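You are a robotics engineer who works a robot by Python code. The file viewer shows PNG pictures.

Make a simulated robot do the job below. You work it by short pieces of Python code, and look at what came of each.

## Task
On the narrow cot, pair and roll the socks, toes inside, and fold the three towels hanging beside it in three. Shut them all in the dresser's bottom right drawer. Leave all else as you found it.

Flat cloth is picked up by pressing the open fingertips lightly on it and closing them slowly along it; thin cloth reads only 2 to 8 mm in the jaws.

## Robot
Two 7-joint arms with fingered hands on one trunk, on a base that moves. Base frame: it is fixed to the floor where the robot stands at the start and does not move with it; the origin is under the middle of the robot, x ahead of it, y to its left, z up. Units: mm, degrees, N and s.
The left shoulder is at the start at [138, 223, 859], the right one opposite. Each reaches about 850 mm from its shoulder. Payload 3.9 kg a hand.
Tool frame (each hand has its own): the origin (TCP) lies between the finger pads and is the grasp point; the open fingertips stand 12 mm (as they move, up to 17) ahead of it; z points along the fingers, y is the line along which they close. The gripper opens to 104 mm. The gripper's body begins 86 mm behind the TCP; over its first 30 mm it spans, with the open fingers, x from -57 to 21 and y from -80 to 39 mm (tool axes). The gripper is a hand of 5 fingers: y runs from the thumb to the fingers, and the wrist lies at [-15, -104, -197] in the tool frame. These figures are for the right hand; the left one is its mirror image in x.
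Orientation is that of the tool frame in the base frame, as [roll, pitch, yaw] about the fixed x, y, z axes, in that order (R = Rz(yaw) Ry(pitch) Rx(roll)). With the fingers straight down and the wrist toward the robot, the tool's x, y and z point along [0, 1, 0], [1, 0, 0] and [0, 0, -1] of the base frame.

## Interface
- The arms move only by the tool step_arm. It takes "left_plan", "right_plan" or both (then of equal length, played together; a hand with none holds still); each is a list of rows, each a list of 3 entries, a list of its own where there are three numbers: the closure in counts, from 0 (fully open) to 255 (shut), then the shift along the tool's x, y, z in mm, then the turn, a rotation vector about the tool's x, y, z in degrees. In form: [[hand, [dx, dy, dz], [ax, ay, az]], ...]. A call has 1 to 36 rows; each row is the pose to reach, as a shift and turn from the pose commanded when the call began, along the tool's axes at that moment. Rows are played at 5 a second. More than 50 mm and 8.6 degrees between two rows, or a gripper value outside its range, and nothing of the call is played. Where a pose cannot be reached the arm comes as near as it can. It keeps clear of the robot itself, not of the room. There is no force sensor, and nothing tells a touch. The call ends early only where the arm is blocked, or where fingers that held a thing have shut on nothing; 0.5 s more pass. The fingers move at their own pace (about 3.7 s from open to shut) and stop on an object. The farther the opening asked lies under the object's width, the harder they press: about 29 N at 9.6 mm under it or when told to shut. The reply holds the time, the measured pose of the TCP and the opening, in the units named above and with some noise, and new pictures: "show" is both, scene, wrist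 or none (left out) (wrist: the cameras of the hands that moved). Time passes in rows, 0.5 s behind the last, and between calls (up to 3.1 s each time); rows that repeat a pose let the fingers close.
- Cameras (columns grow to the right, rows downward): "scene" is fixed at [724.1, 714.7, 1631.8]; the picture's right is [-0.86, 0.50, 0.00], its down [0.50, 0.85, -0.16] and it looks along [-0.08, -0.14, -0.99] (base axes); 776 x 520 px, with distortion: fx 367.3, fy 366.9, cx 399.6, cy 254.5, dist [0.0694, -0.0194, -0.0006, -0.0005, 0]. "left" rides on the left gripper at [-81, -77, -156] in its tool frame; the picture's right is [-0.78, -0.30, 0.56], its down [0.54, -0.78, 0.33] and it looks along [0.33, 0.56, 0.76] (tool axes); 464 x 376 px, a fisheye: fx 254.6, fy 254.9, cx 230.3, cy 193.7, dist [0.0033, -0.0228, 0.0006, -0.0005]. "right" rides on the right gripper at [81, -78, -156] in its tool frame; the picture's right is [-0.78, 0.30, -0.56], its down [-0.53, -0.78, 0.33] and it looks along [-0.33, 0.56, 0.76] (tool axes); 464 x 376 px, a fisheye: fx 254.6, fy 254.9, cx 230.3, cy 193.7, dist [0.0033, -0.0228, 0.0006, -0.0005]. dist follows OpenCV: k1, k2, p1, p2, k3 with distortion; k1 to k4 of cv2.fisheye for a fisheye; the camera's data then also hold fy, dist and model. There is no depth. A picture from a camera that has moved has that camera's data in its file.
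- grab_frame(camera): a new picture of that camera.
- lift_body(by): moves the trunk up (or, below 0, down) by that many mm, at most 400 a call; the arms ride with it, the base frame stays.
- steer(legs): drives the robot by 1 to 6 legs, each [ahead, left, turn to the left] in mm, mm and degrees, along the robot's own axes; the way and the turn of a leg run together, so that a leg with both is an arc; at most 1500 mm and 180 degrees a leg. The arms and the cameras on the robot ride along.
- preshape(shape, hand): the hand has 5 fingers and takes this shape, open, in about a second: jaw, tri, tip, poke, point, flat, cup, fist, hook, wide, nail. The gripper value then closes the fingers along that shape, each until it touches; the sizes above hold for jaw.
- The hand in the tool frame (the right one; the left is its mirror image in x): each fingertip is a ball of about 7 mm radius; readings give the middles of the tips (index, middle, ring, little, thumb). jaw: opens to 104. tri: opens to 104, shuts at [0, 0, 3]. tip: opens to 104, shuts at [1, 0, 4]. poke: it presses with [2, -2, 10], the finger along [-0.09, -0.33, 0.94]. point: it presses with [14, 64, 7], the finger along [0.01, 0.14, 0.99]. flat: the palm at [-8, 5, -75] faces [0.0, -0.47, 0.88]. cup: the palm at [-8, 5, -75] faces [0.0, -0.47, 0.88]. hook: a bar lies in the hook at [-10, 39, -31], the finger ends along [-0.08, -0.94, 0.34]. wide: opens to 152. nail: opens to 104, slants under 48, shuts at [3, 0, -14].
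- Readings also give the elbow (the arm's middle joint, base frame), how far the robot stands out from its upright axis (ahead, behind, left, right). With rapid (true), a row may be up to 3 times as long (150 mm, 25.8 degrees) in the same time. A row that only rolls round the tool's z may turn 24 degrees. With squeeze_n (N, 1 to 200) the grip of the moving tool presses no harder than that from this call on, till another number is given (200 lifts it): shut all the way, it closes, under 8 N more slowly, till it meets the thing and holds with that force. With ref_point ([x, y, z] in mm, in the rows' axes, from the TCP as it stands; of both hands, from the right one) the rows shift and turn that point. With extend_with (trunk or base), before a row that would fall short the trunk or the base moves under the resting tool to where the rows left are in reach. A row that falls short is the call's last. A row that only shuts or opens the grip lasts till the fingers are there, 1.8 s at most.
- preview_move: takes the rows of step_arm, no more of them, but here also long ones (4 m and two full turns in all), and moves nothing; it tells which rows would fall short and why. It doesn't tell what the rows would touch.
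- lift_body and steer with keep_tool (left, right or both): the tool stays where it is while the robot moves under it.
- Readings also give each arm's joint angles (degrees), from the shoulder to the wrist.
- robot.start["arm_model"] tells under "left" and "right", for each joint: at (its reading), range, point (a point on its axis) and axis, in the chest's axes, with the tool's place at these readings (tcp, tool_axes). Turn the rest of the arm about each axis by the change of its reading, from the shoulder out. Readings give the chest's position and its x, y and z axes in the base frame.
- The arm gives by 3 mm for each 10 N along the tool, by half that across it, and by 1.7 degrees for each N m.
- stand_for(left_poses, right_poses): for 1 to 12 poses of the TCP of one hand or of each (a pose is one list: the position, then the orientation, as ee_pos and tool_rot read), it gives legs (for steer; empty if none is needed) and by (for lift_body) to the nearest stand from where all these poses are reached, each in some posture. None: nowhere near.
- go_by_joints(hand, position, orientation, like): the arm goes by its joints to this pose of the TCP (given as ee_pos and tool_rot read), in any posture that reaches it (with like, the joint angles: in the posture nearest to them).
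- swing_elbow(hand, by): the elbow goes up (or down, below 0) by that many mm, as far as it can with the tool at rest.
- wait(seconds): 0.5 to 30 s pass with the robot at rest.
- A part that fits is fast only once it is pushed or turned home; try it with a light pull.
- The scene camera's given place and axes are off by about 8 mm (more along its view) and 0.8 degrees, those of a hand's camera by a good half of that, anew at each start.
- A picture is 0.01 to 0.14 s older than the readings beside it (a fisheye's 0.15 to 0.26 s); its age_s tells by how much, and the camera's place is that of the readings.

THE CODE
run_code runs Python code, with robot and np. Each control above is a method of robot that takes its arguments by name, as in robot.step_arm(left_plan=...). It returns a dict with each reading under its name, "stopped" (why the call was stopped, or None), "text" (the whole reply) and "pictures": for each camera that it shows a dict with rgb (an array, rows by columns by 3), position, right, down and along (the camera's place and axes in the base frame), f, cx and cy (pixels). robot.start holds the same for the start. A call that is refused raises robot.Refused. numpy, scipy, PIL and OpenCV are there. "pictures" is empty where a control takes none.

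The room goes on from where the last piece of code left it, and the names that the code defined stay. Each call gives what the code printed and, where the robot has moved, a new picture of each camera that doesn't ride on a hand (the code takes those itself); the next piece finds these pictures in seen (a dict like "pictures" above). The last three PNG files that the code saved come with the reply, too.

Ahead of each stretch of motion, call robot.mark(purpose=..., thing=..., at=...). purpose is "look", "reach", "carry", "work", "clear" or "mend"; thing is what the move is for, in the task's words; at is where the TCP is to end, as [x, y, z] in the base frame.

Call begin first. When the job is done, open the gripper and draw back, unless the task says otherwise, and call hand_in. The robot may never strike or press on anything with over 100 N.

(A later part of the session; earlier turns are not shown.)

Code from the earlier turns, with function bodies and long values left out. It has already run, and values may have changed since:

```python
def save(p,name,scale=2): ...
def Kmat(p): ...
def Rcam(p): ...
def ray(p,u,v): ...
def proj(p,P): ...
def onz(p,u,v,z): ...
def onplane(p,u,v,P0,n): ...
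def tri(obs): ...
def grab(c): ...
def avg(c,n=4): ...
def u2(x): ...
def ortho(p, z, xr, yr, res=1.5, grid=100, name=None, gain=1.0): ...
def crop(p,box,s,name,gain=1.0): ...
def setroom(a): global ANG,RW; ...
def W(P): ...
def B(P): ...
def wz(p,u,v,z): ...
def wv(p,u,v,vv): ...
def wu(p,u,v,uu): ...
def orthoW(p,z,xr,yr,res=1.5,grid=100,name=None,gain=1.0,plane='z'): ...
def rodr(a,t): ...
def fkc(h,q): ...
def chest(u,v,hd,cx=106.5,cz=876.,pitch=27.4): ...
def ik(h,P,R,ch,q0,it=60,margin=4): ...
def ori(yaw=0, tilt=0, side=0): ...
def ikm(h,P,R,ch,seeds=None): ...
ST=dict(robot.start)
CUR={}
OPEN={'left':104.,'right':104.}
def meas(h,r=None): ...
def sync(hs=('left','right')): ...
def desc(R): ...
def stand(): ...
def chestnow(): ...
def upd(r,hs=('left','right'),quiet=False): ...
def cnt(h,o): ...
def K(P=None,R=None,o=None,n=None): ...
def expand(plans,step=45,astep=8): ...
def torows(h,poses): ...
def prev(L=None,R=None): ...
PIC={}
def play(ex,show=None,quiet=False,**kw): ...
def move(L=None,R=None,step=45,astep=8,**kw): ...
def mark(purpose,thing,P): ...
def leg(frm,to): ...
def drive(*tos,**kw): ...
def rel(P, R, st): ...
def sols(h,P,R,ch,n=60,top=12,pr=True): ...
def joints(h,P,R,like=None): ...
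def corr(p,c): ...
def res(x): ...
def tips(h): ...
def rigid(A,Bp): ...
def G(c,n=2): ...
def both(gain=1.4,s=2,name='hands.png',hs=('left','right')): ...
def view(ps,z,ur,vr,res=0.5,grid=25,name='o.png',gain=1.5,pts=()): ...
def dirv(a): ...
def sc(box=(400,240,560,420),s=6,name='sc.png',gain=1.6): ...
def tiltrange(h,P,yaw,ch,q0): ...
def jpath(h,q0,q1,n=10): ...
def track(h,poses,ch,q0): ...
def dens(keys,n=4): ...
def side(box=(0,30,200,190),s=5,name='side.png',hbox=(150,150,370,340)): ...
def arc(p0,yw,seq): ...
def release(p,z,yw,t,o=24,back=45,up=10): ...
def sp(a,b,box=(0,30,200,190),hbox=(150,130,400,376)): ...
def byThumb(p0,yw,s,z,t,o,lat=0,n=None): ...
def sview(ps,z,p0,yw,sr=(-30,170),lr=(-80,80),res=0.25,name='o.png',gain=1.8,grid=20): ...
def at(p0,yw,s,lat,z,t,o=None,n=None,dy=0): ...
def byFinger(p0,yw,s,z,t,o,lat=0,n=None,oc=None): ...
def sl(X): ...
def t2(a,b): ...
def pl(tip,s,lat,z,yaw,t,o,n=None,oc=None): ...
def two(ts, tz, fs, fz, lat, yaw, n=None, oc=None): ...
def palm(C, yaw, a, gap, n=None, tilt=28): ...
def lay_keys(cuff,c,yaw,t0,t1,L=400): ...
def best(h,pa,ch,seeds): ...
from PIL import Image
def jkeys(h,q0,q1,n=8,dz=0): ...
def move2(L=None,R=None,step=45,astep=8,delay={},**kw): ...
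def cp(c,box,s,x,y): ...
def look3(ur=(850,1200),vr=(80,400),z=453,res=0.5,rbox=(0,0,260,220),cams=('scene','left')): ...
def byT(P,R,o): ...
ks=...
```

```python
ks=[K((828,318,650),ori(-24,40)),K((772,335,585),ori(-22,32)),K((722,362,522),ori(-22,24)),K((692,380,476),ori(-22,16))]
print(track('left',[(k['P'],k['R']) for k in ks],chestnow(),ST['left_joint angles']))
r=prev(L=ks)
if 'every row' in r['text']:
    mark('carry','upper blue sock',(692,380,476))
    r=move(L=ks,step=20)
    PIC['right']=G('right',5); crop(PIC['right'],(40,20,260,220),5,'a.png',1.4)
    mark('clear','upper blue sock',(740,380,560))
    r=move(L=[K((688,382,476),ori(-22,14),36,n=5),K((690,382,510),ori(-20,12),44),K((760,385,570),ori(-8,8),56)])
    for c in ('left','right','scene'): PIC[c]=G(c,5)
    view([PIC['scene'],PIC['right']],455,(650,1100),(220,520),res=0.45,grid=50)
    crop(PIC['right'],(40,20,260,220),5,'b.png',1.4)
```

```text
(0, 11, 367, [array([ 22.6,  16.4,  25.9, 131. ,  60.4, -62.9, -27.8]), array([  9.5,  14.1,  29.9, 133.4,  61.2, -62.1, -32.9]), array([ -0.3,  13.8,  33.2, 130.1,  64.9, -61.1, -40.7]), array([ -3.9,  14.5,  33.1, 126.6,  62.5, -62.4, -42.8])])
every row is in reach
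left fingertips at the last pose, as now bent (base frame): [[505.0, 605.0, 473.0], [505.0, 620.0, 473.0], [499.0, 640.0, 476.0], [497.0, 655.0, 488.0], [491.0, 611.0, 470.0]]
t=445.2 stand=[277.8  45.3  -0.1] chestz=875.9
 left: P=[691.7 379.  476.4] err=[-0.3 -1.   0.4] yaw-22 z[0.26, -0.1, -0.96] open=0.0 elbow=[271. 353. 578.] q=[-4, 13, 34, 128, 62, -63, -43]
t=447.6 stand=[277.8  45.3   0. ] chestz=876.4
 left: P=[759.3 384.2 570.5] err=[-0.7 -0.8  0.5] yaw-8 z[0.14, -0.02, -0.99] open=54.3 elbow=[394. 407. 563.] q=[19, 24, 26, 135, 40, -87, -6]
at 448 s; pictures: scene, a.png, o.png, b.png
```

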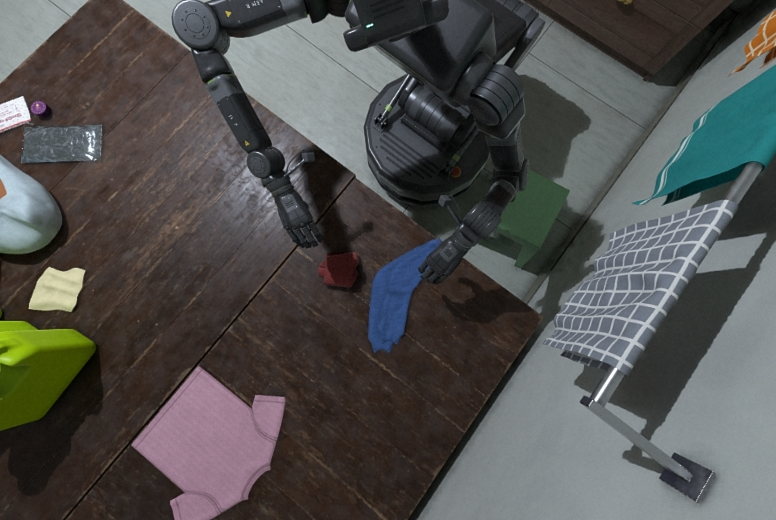

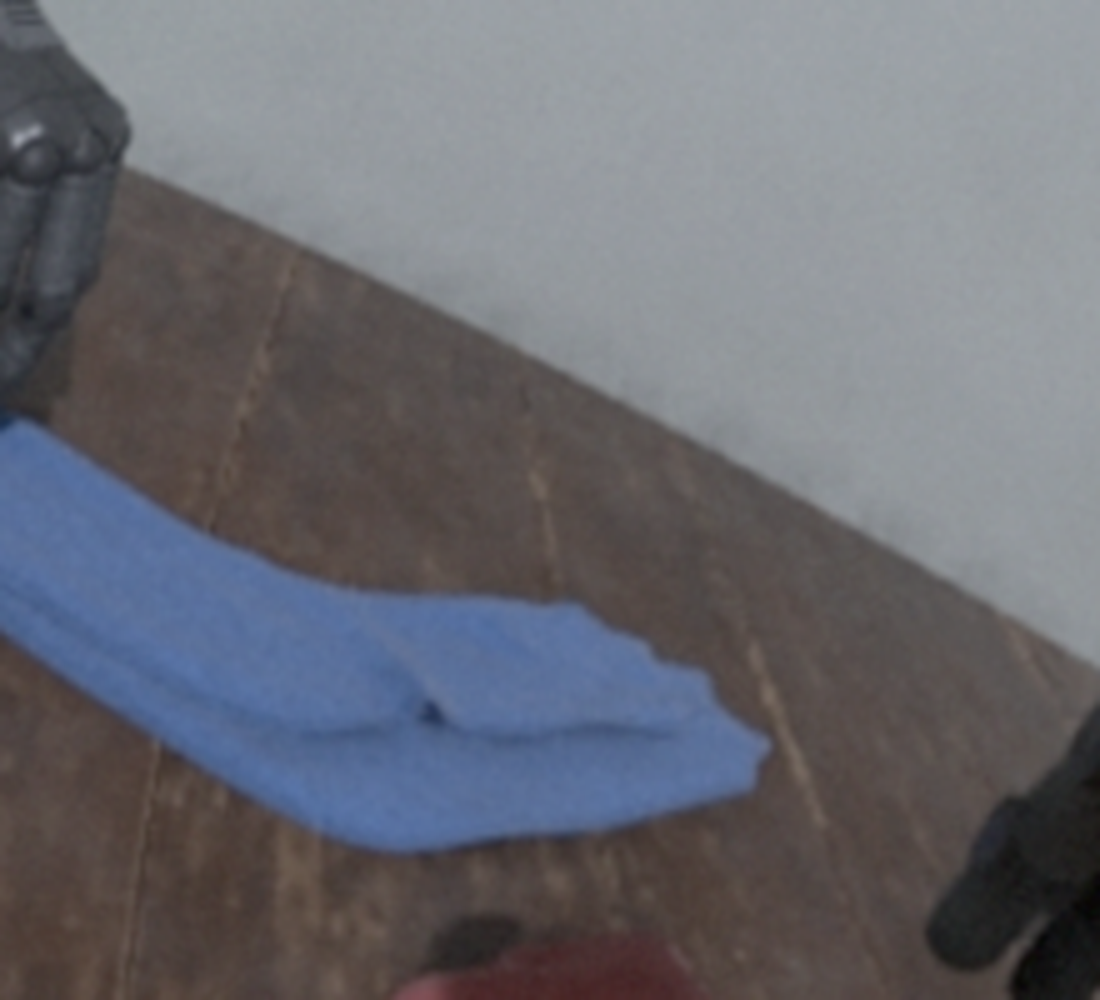

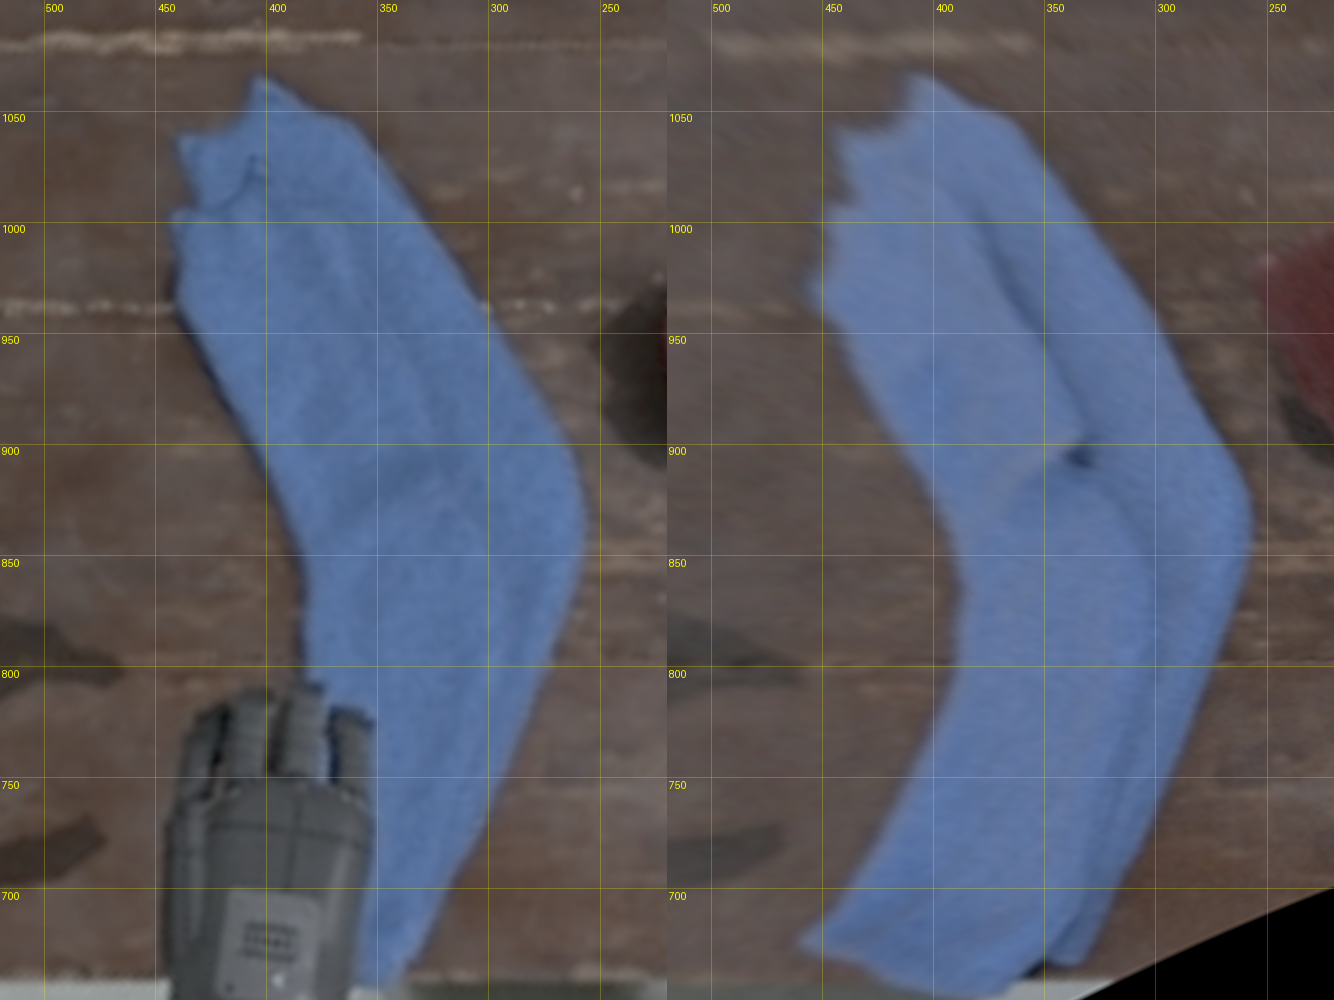

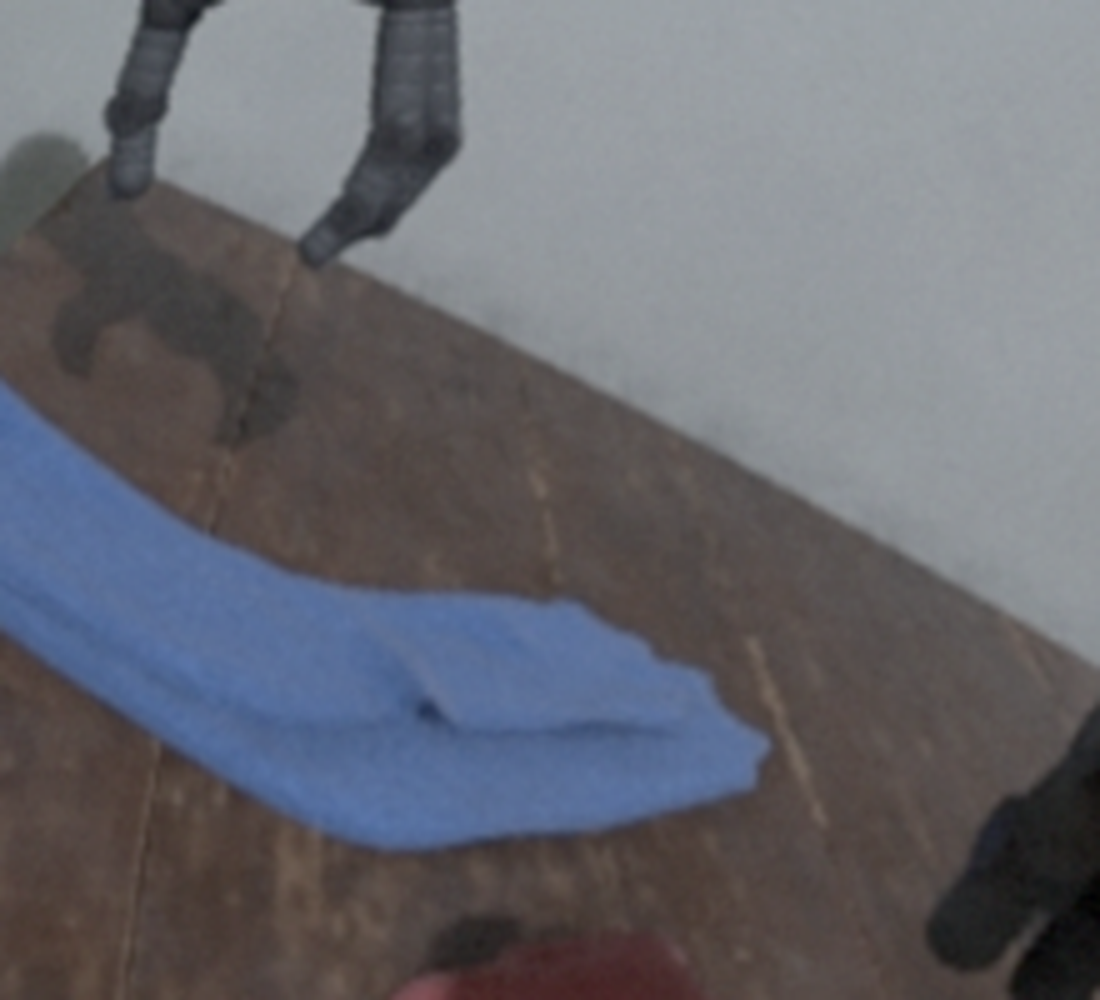

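```python
p0=np.array([1053.,422.]); yw=35; d_=dirv(yw); la=3; y=33
ks=[K((930,390,560),ori(18,2),58),two(56,500,-20,496,la,y),two(56,476,-19,471,la,y,n=2)]
print(track('left',[(k['P'],k['R']) for k in ks],chestnow(),ST['left_joint angles']))
r=prev(L=ks+[two(56,459,-19,456.3,la,y),pl('c',85,la,477,y,48,0)])
if 'every row' in r['text']:
    mark('reach','blue socks toes',ks[-1]['P'])
    r=move2(L=ks,R=[K((985,120,590),ori(72,30))])
    for c in ('left','right'): PIC[c]=G(c,5)
    sview([PIC['left'],PIC['right']],456,p0,yw,sr=(-40,140),lr=(-80,80),res=0.2)
    both()
```

```text
(0, 25, 375, [array([ 52. ,  19.3,   2.1, 102.2,   8. , -89.7,  16.5]), array([ 70.7,  13.8,  -1.7,  61.5,  -4.4, -74.4,  27.9]), array([ 70.3,  13.5,  -1.7,  57.8,  -4.4, -71. ,  28.4])])
every row is in reach
left fingertips at the last pose, as now bent (base frame): [[789.0, 735.0, 501.0], [775.0, 744.0, 501.0], [759.0, 752.0, 504.0], [742.0, 754.0, 515.0], [756.0, 699.0, 449.0]]
t=449.9 stand=[277.8  45.3  -0.1] chestz=875.5
 left: P=[1036.5  413.2  477.2] err=[ 0.2 -0.8  0.2] yaw33 z[-0.04, -0.03, -1.0] open=60.3 elbow=[648. 339. 635.] q=[70, 13, 0, 60, -6, -72, 28]
 right: P=[985.3 119.9 590.4] err=[ 0.3 -0.1  0.4] yaw72 z[0.16, 0.48, -0.87] open=43.1 elbow=[ 740. -244.  857.] q=[119, 14, -124, 66, 28, 24, 68]
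at 450 s; pictures: scene, o.png, hands.png
```

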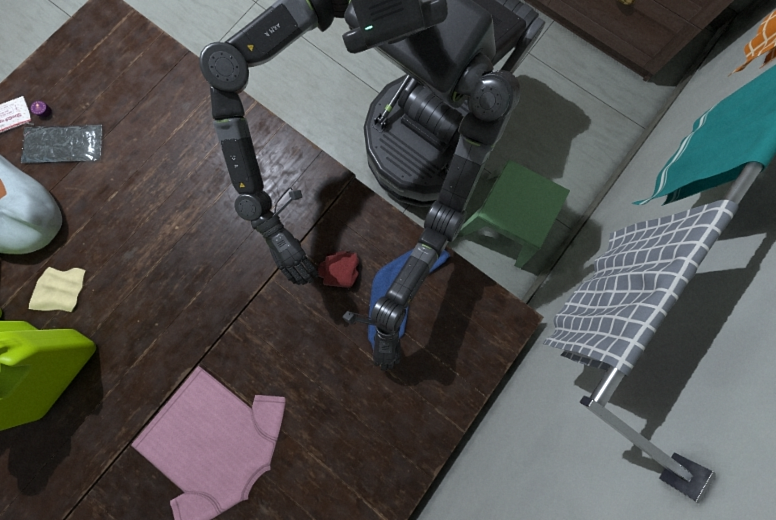

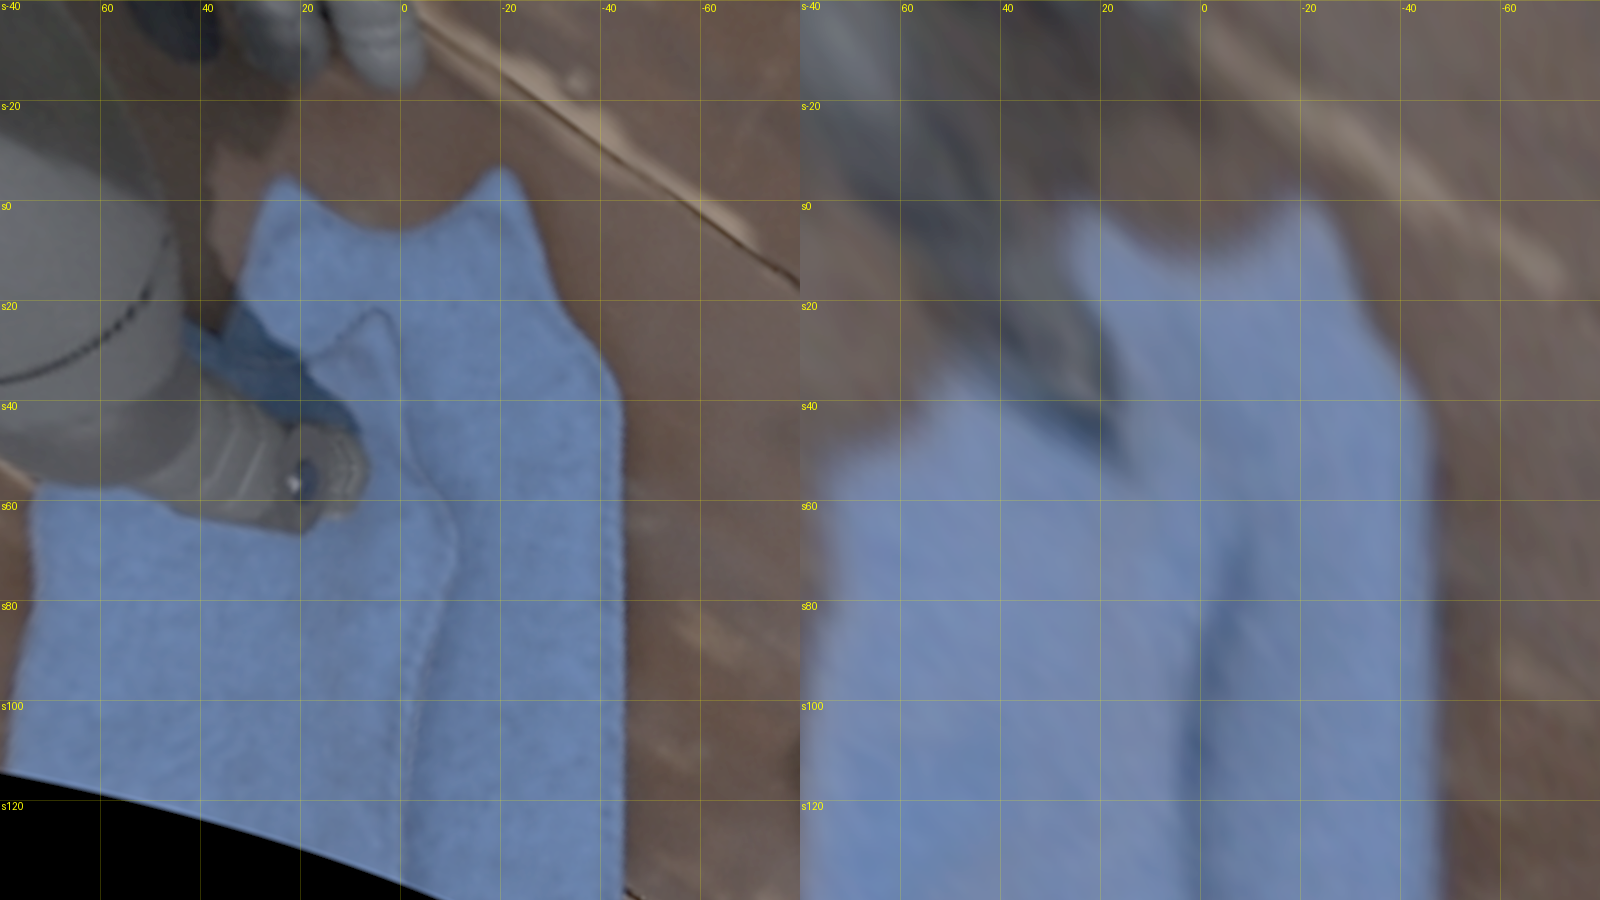

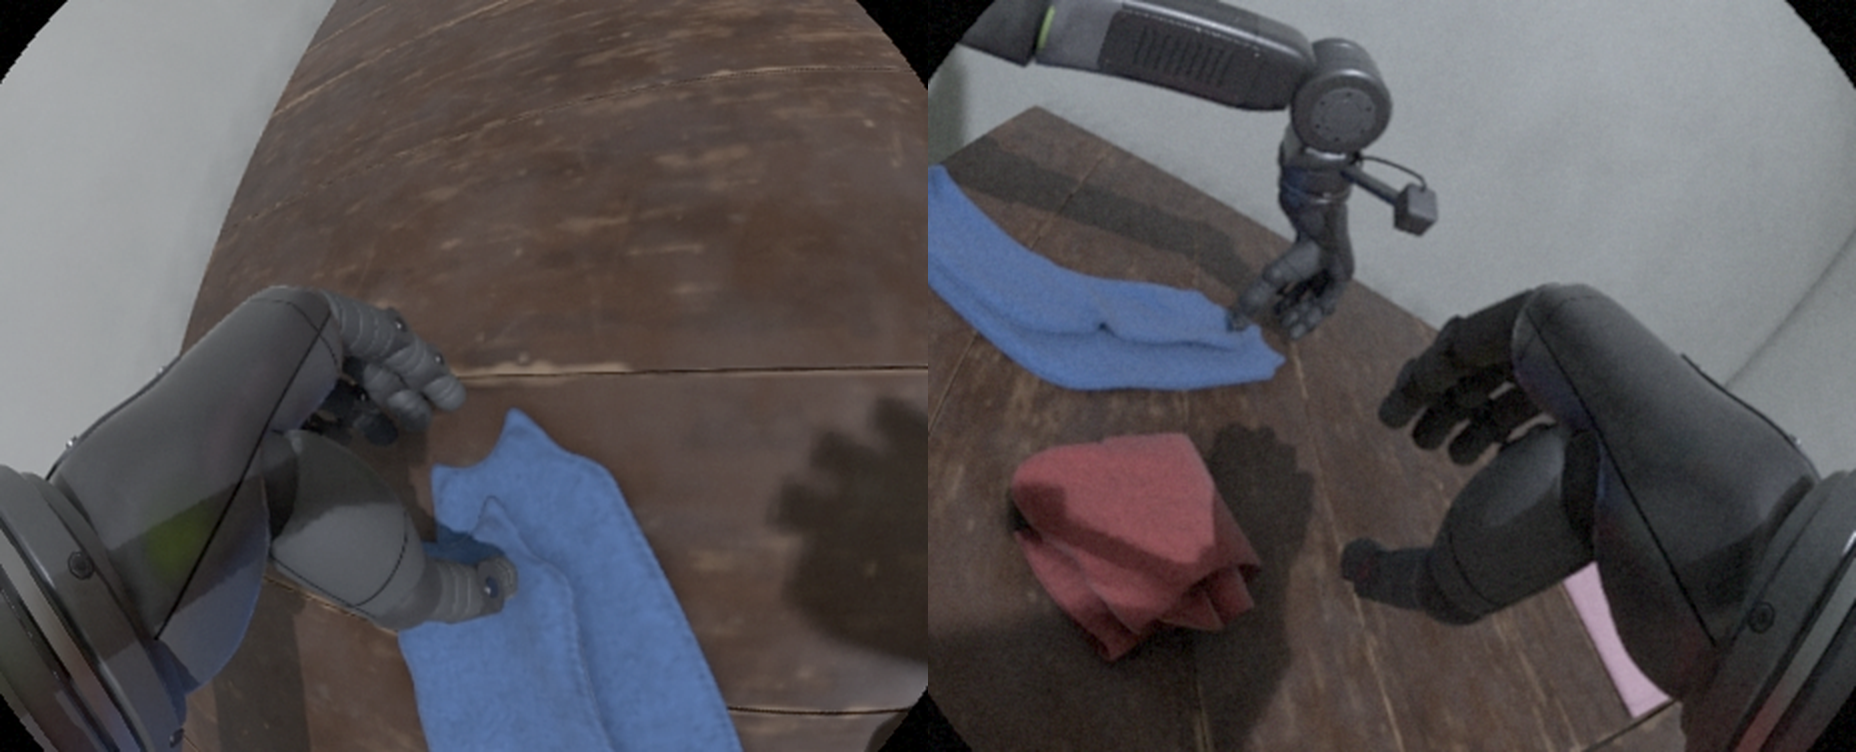

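```python
for c in ('right','scene'): PIC[c]=G(c,6)
view([PIC['scene'],PIC['right']],457,(600,800),(300,500),res=0.25,grid=25)
ch=chestnow()
for yaw in (-25,-10):
    for t in (20,35,50):
        q,e_,pts=ik('left',(660,405,462),ori(yaw,t),ch,[-4,13,34,128,62,-63,-43],it=120); print(yaw,t,round(e_),np.round(q).astype(int),pts[3].round(),pts[5].round())
```

```text
-25 20 0 [-10  14  39 121  79 -60 -59] [242. 360. 599.] [516. 489. 612.]
-25 35 0 [-10   9  41 113 100 -59 -82] [238. 332. 594.] [486. 503. 564.]
-25 50 0 [ -6   5  44 102 117 -67 -99] [254. 308. 578.] [469. 511. 509.]
-10 20 0 [-10   4  39 127  64 -54 -48] [235. 303. 590.] [499. 448. 612.]
-10 35 0 [-13   0  40 119  92 -46 -76] [222. 279. 597.] [467. 454. 564.]
-10 50 0 [  -8   -6   44  109  115  -54 -101] [241. 249. 584.] [447. 458. 509.]
at 450 s; pictures: o.png
```

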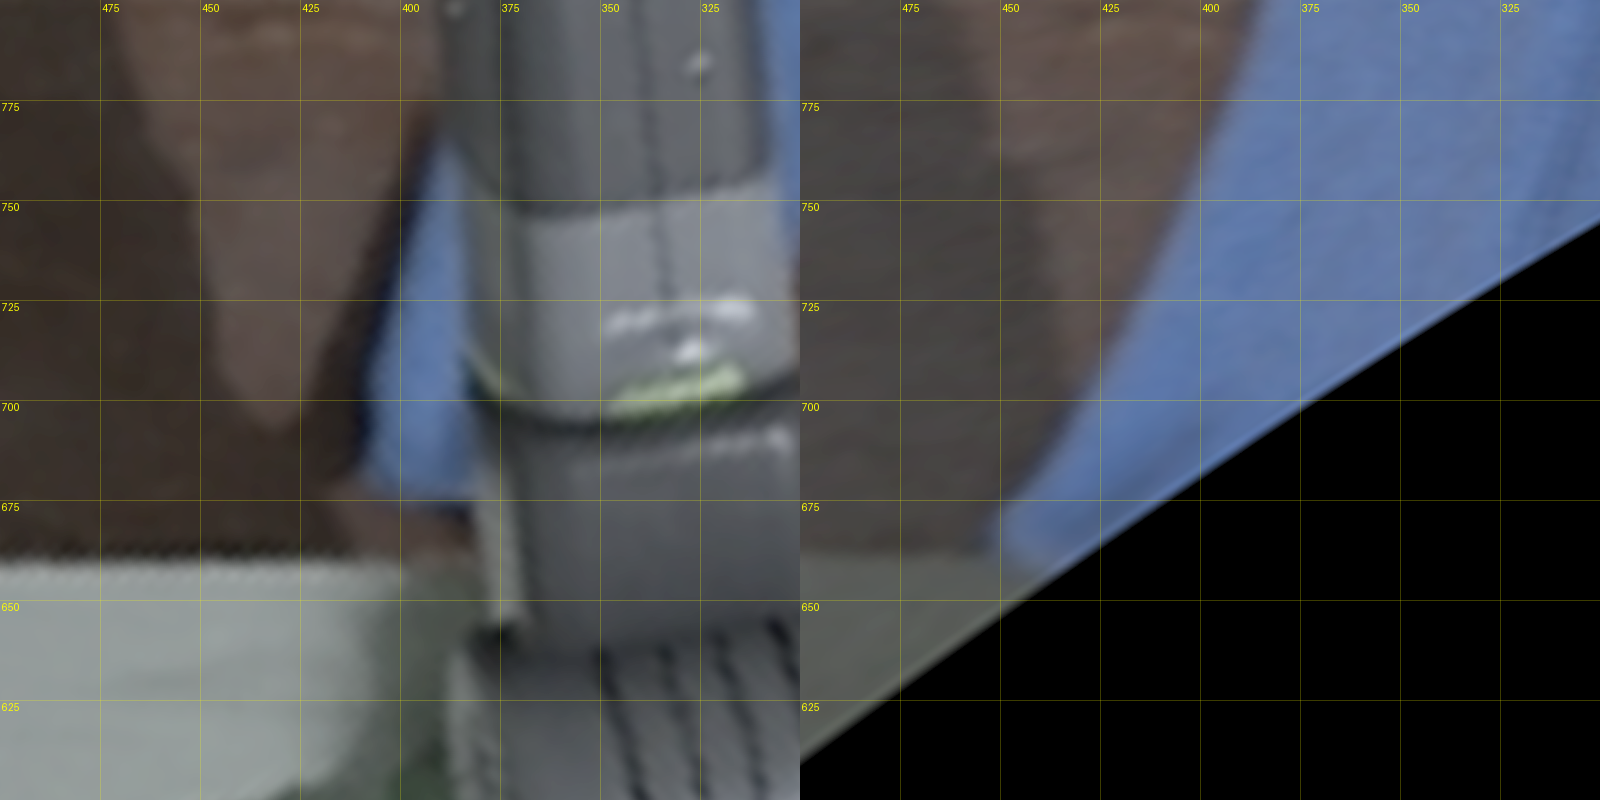

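```python
mark('mend','upper blue sock',(675,383,515))
ks=[K((990,400,545),ori(25,3),50),K((800,385,560),ori(-8,12),44),K((672,383,520),ori(-22,22),40)]
r=move2(L=ks,R=[K((900,110,590),ori(72,30))])
for c in ('left','right','scene'): PIC[c]=G(c,6)
view([PIC['left'],PIC['right']],460,(600,800),(290,490),res=0.25,grid=25)
both()
```

```text
t=452.3 stand=[277.8  45.3  -0.1] chestz=875.8
 left: P=[672.2 382.1 519.7] err=[ 0.2 -0.9 -0.3] yaw-22 z[0.35, -0.14, -0.93] open=39.9 elbow=[230. 377. 613.] q=[-13, 17, 38, 133, 74, -55, -44]
 right: P=[899.9 109.9 590.3] err=[-0.1 -0.1  0.3] yaw72 z[0.16, 0.48, -0.87] open=43.2 elbow=[ 718. -310.  847.] q=[117, 26, -116, 90, 27, 8, 59]
at 452 s; pictures: scene, o.png, hands.png
```

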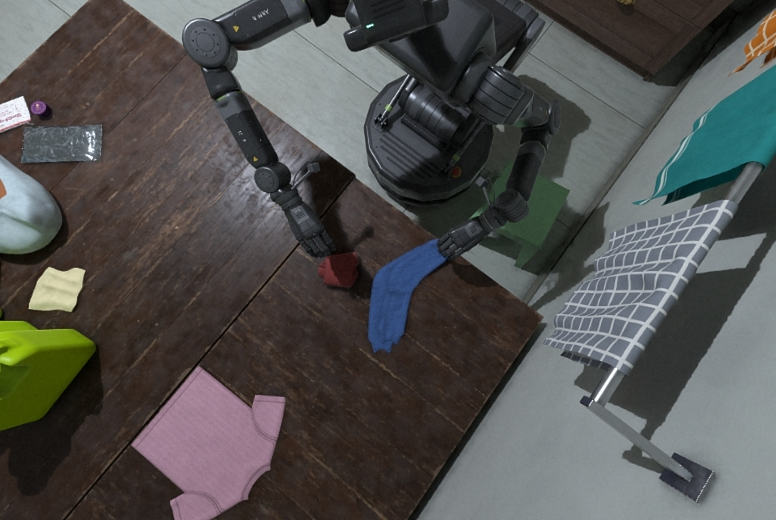

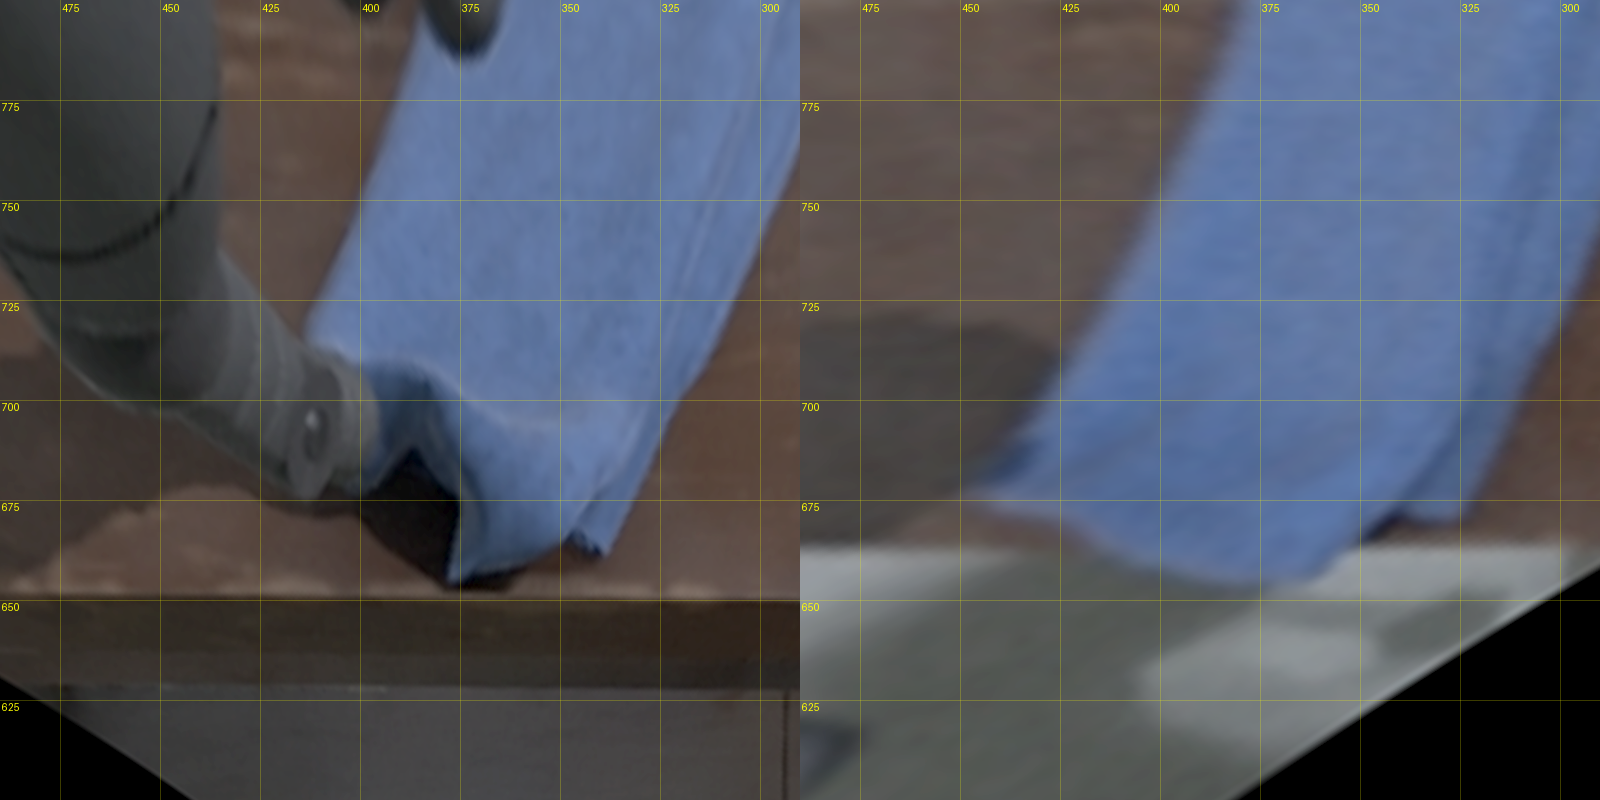

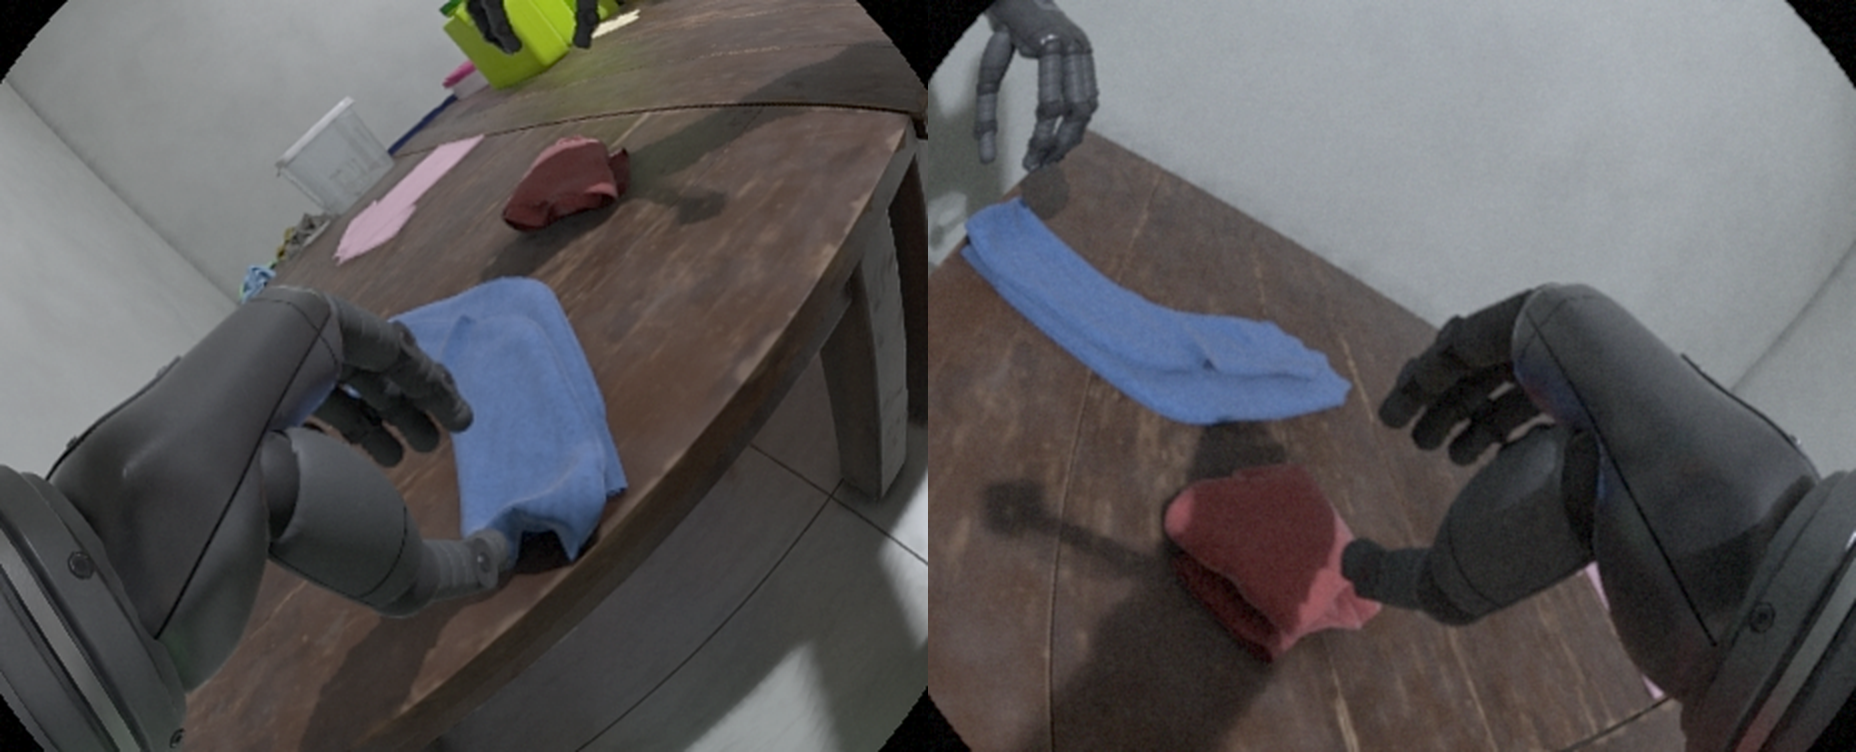

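```python
import inspect
names=['W','B','dirv','ori','K','move','move2','prev','drive','rel','joints','jkeys','byT','mark','meas','sync','upd','stand','chest','chestnow','ik','sols','track','dens','jpath','G','both','sc','side','look3','crop','cp','view','sview','orthoW','tri','proj','ray','wz','wv','wu','pl','two','palm']
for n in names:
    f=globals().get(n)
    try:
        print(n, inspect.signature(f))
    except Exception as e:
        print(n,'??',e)
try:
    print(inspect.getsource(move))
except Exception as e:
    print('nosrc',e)
print(CUR,OPEN,ST)
both()
```

```text
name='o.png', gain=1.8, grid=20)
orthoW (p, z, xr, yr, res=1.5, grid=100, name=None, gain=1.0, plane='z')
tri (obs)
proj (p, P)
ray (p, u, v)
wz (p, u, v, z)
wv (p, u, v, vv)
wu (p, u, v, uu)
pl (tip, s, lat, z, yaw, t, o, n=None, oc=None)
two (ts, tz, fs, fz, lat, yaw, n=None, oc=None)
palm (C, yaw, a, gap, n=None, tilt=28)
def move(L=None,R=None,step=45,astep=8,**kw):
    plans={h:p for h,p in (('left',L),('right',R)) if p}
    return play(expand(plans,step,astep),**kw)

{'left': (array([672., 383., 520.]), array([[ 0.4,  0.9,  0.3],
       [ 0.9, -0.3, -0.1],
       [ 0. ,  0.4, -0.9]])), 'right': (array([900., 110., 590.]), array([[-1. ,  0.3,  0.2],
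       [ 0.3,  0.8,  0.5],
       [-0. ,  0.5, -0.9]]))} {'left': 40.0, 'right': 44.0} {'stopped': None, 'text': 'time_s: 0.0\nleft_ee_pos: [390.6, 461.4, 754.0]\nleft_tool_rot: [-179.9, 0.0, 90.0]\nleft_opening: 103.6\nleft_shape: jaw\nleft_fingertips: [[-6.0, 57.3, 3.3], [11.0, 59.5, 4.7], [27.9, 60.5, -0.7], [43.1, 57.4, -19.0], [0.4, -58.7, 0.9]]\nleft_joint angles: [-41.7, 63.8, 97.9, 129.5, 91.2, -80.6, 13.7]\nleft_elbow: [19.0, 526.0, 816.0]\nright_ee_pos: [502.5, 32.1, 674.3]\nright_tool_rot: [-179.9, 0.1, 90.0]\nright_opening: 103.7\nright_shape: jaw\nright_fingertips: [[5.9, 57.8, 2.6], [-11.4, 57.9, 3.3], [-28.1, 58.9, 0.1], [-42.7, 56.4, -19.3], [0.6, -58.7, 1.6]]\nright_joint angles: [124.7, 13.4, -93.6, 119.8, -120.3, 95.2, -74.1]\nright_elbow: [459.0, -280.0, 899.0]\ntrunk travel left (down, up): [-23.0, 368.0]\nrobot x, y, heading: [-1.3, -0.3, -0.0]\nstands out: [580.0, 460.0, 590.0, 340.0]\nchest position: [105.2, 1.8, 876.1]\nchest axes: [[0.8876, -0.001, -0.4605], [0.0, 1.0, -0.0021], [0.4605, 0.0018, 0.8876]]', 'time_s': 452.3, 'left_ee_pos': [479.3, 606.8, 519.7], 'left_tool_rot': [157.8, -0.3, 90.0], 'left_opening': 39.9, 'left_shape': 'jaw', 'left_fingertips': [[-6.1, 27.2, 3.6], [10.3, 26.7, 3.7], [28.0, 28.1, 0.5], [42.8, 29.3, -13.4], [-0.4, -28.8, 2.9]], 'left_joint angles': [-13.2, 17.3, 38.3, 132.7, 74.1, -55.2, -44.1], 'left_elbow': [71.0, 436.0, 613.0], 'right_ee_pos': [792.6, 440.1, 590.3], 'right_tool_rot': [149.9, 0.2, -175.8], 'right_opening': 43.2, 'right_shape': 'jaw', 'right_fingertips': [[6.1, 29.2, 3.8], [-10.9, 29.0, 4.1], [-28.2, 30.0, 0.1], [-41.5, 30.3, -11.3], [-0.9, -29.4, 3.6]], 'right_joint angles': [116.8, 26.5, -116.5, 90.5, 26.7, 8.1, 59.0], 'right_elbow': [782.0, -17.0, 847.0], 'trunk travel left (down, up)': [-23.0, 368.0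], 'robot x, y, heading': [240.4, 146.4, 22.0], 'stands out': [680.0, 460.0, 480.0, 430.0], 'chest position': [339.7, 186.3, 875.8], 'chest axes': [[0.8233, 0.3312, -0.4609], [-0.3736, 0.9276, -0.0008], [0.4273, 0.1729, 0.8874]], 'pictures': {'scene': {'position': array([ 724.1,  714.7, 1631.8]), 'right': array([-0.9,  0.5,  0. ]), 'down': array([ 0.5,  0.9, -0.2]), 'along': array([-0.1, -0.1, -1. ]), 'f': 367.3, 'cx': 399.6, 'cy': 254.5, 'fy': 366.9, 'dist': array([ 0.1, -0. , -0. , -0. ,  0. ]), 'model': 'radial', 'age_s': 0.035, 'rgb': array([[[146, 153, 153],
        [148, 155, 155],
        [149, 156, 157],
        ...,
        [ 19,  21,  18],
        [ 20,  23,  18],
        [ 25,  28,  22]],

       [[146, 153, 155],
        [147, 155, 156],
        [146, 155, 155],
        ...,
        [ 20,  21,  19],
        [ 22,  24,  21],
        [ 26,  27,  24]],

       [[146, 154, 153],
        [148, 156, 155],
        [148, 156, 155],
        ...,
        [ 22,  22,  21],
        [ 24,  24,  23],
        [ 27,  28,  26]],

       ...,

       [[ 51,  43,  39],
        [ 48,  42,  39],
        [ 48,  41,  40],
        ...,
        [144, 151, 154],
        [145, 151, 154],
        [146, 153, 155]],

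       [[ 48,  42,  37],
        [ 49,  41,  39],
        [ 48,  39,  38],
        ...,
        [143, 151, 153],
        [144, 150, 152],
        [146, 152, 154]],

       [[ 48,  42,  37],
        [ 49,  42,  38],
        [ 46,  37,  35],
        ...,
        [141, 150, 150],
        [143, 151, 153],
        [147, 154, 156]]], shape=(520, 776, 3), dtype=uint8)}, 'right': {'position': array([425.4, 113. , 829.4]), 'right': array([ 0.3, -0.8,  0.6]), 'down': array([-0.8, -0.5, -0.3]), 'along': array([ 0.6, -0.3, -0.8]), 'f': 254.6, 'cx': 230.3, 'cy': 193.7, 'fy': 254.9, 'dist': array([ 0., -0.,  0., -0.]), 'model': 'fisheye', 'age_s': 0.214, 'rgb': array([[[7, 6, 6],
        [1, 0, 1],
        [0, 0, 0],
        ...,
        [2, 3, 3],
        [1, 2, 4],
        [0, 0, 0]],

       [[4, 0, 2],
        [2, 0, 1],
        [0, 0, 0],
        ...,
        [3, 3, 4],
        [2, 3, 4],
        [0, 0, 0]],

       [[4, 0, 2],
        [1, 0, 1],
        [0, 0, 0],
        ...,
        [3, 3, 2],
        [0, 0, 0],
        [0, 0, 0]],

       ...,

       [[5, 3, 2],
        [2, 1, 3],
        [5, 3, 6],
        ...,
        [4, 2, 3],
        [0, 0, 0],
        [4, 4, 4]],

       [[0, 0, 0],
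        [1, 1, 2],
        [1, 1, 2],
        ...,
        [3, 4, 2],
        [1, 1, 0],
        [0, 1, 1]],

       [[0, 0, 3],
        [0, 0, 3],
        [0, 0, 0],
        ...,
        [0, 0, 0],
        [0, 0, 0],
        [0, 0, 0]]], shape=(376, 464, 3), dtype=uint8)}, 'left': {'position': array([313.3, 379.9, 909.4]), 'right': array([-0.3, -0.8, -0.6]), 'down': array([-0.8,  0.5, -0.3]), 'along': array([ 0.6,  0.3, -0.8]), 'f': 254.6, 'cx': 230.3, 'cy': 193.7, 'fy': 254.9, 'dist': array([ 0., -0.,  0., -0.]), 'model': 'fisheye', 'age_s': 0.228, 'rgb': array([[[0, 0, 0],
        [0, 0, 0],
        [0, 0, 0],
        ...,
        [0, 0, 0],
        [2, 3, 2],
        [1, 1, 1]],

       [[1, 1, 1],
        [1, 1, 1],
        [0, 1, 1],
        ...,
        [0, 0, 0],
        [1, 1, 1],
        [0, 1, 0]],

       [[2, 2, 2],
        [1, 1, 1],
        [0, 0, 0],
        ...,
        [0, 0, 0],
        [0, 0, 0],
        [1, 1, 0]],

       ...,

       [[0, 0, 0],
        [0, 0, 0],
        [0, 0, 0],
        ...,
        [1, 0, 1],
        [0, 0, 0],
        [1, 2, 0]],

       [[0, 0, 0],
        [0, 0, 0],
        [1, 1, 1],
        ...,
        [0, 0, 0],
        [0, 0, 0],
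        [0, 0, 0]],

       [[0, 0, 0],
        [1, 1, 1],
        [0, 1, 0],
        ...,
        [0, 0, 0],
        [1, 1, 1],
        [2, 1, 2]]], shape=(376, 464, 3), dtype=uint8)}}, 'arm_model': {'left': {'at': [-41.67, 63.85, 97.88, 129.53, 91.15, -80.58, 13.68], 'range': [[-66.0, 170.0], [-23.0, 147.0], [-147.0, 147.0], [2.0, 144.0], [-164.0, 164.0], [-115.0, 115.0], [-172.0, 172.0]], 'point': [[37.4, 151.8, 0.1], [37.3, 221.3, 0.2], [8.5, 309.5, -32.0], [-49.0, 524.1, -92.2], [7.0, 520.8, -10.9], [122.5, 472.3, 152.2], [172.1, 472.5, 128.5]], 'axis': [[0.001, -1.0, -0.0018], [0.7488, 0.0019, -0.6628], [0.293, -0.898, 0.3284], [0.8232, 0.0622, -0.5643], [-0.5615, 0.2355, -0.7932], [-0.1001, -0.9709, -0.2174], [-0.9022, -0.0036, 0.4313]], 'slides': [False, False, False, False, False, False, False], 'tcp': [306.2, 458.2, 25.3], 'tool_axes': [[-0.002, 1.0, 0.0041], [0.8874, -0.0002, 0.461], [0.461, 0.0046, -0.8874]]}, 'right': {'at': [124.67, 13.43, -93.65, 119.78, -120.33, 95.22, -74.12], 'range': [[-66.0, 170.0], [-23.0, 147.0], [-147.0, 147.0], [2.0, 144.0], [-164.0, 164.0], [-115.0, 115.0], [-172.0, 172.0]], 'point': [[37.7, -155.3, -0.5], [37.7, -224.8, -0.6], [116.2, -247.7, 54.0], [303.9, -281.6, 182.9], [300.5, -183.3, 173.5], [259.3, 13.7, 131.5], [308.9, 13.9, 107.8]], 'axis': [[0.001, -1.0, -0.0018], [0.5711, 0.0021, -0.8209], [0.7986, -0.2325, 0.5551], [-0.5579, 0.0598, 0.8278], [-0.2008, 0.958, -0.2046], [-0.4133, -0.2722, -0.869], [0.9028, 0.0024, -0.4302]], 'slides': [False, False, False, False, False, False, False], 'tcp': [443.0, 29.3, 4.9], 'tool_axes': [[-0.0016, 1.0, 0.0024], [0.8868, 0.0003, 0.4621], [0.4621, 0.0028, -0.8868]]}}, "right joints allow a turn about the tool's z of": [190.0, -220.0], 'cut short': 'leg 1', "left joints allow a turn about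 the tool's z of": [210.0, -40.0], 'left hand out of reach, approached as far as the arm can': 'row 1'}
at 452 s; pictures: hands.png
```

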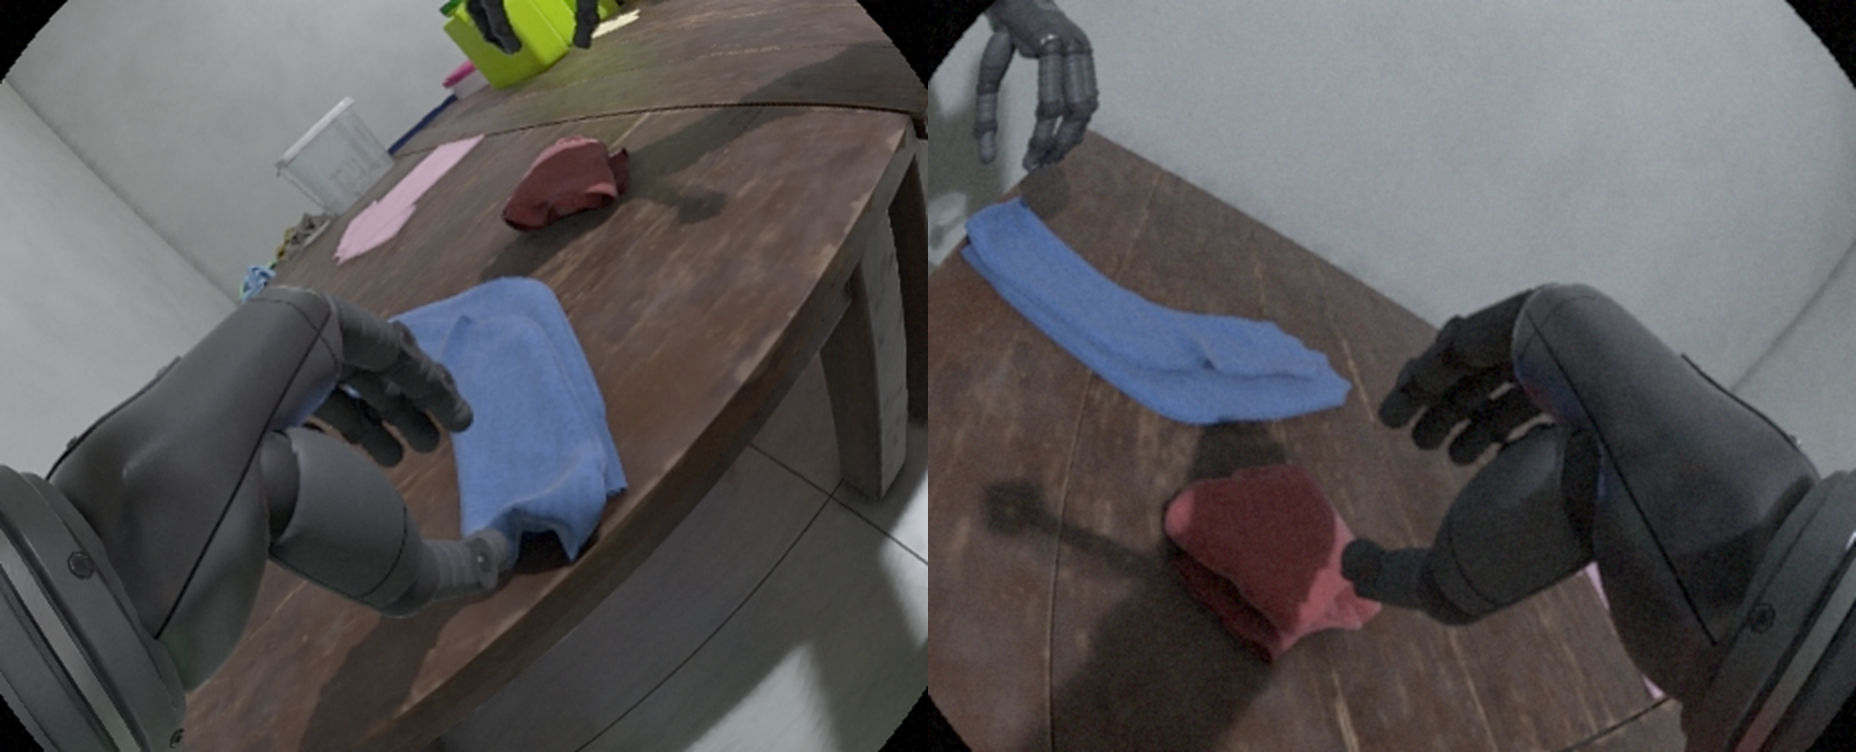

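```python
for c in ('left','right','scene'): PIC[c]=G(c,4)
view([PIC['scene'],PIC['right'],PIC['left']],455,(640,1120),(240,520),res=0.5,grid=50,name='o.png',gain=1.6)
crop(PIC['left'],(200,200,340,320),7,'a.png',1.6)
Image.fromarray(PIC['scene']['rgb']).resize((1552,1040),Image.LANCZOS).save('s.png')
```

```text
at 452 s; pictures: o.png, a.png, s.png
```

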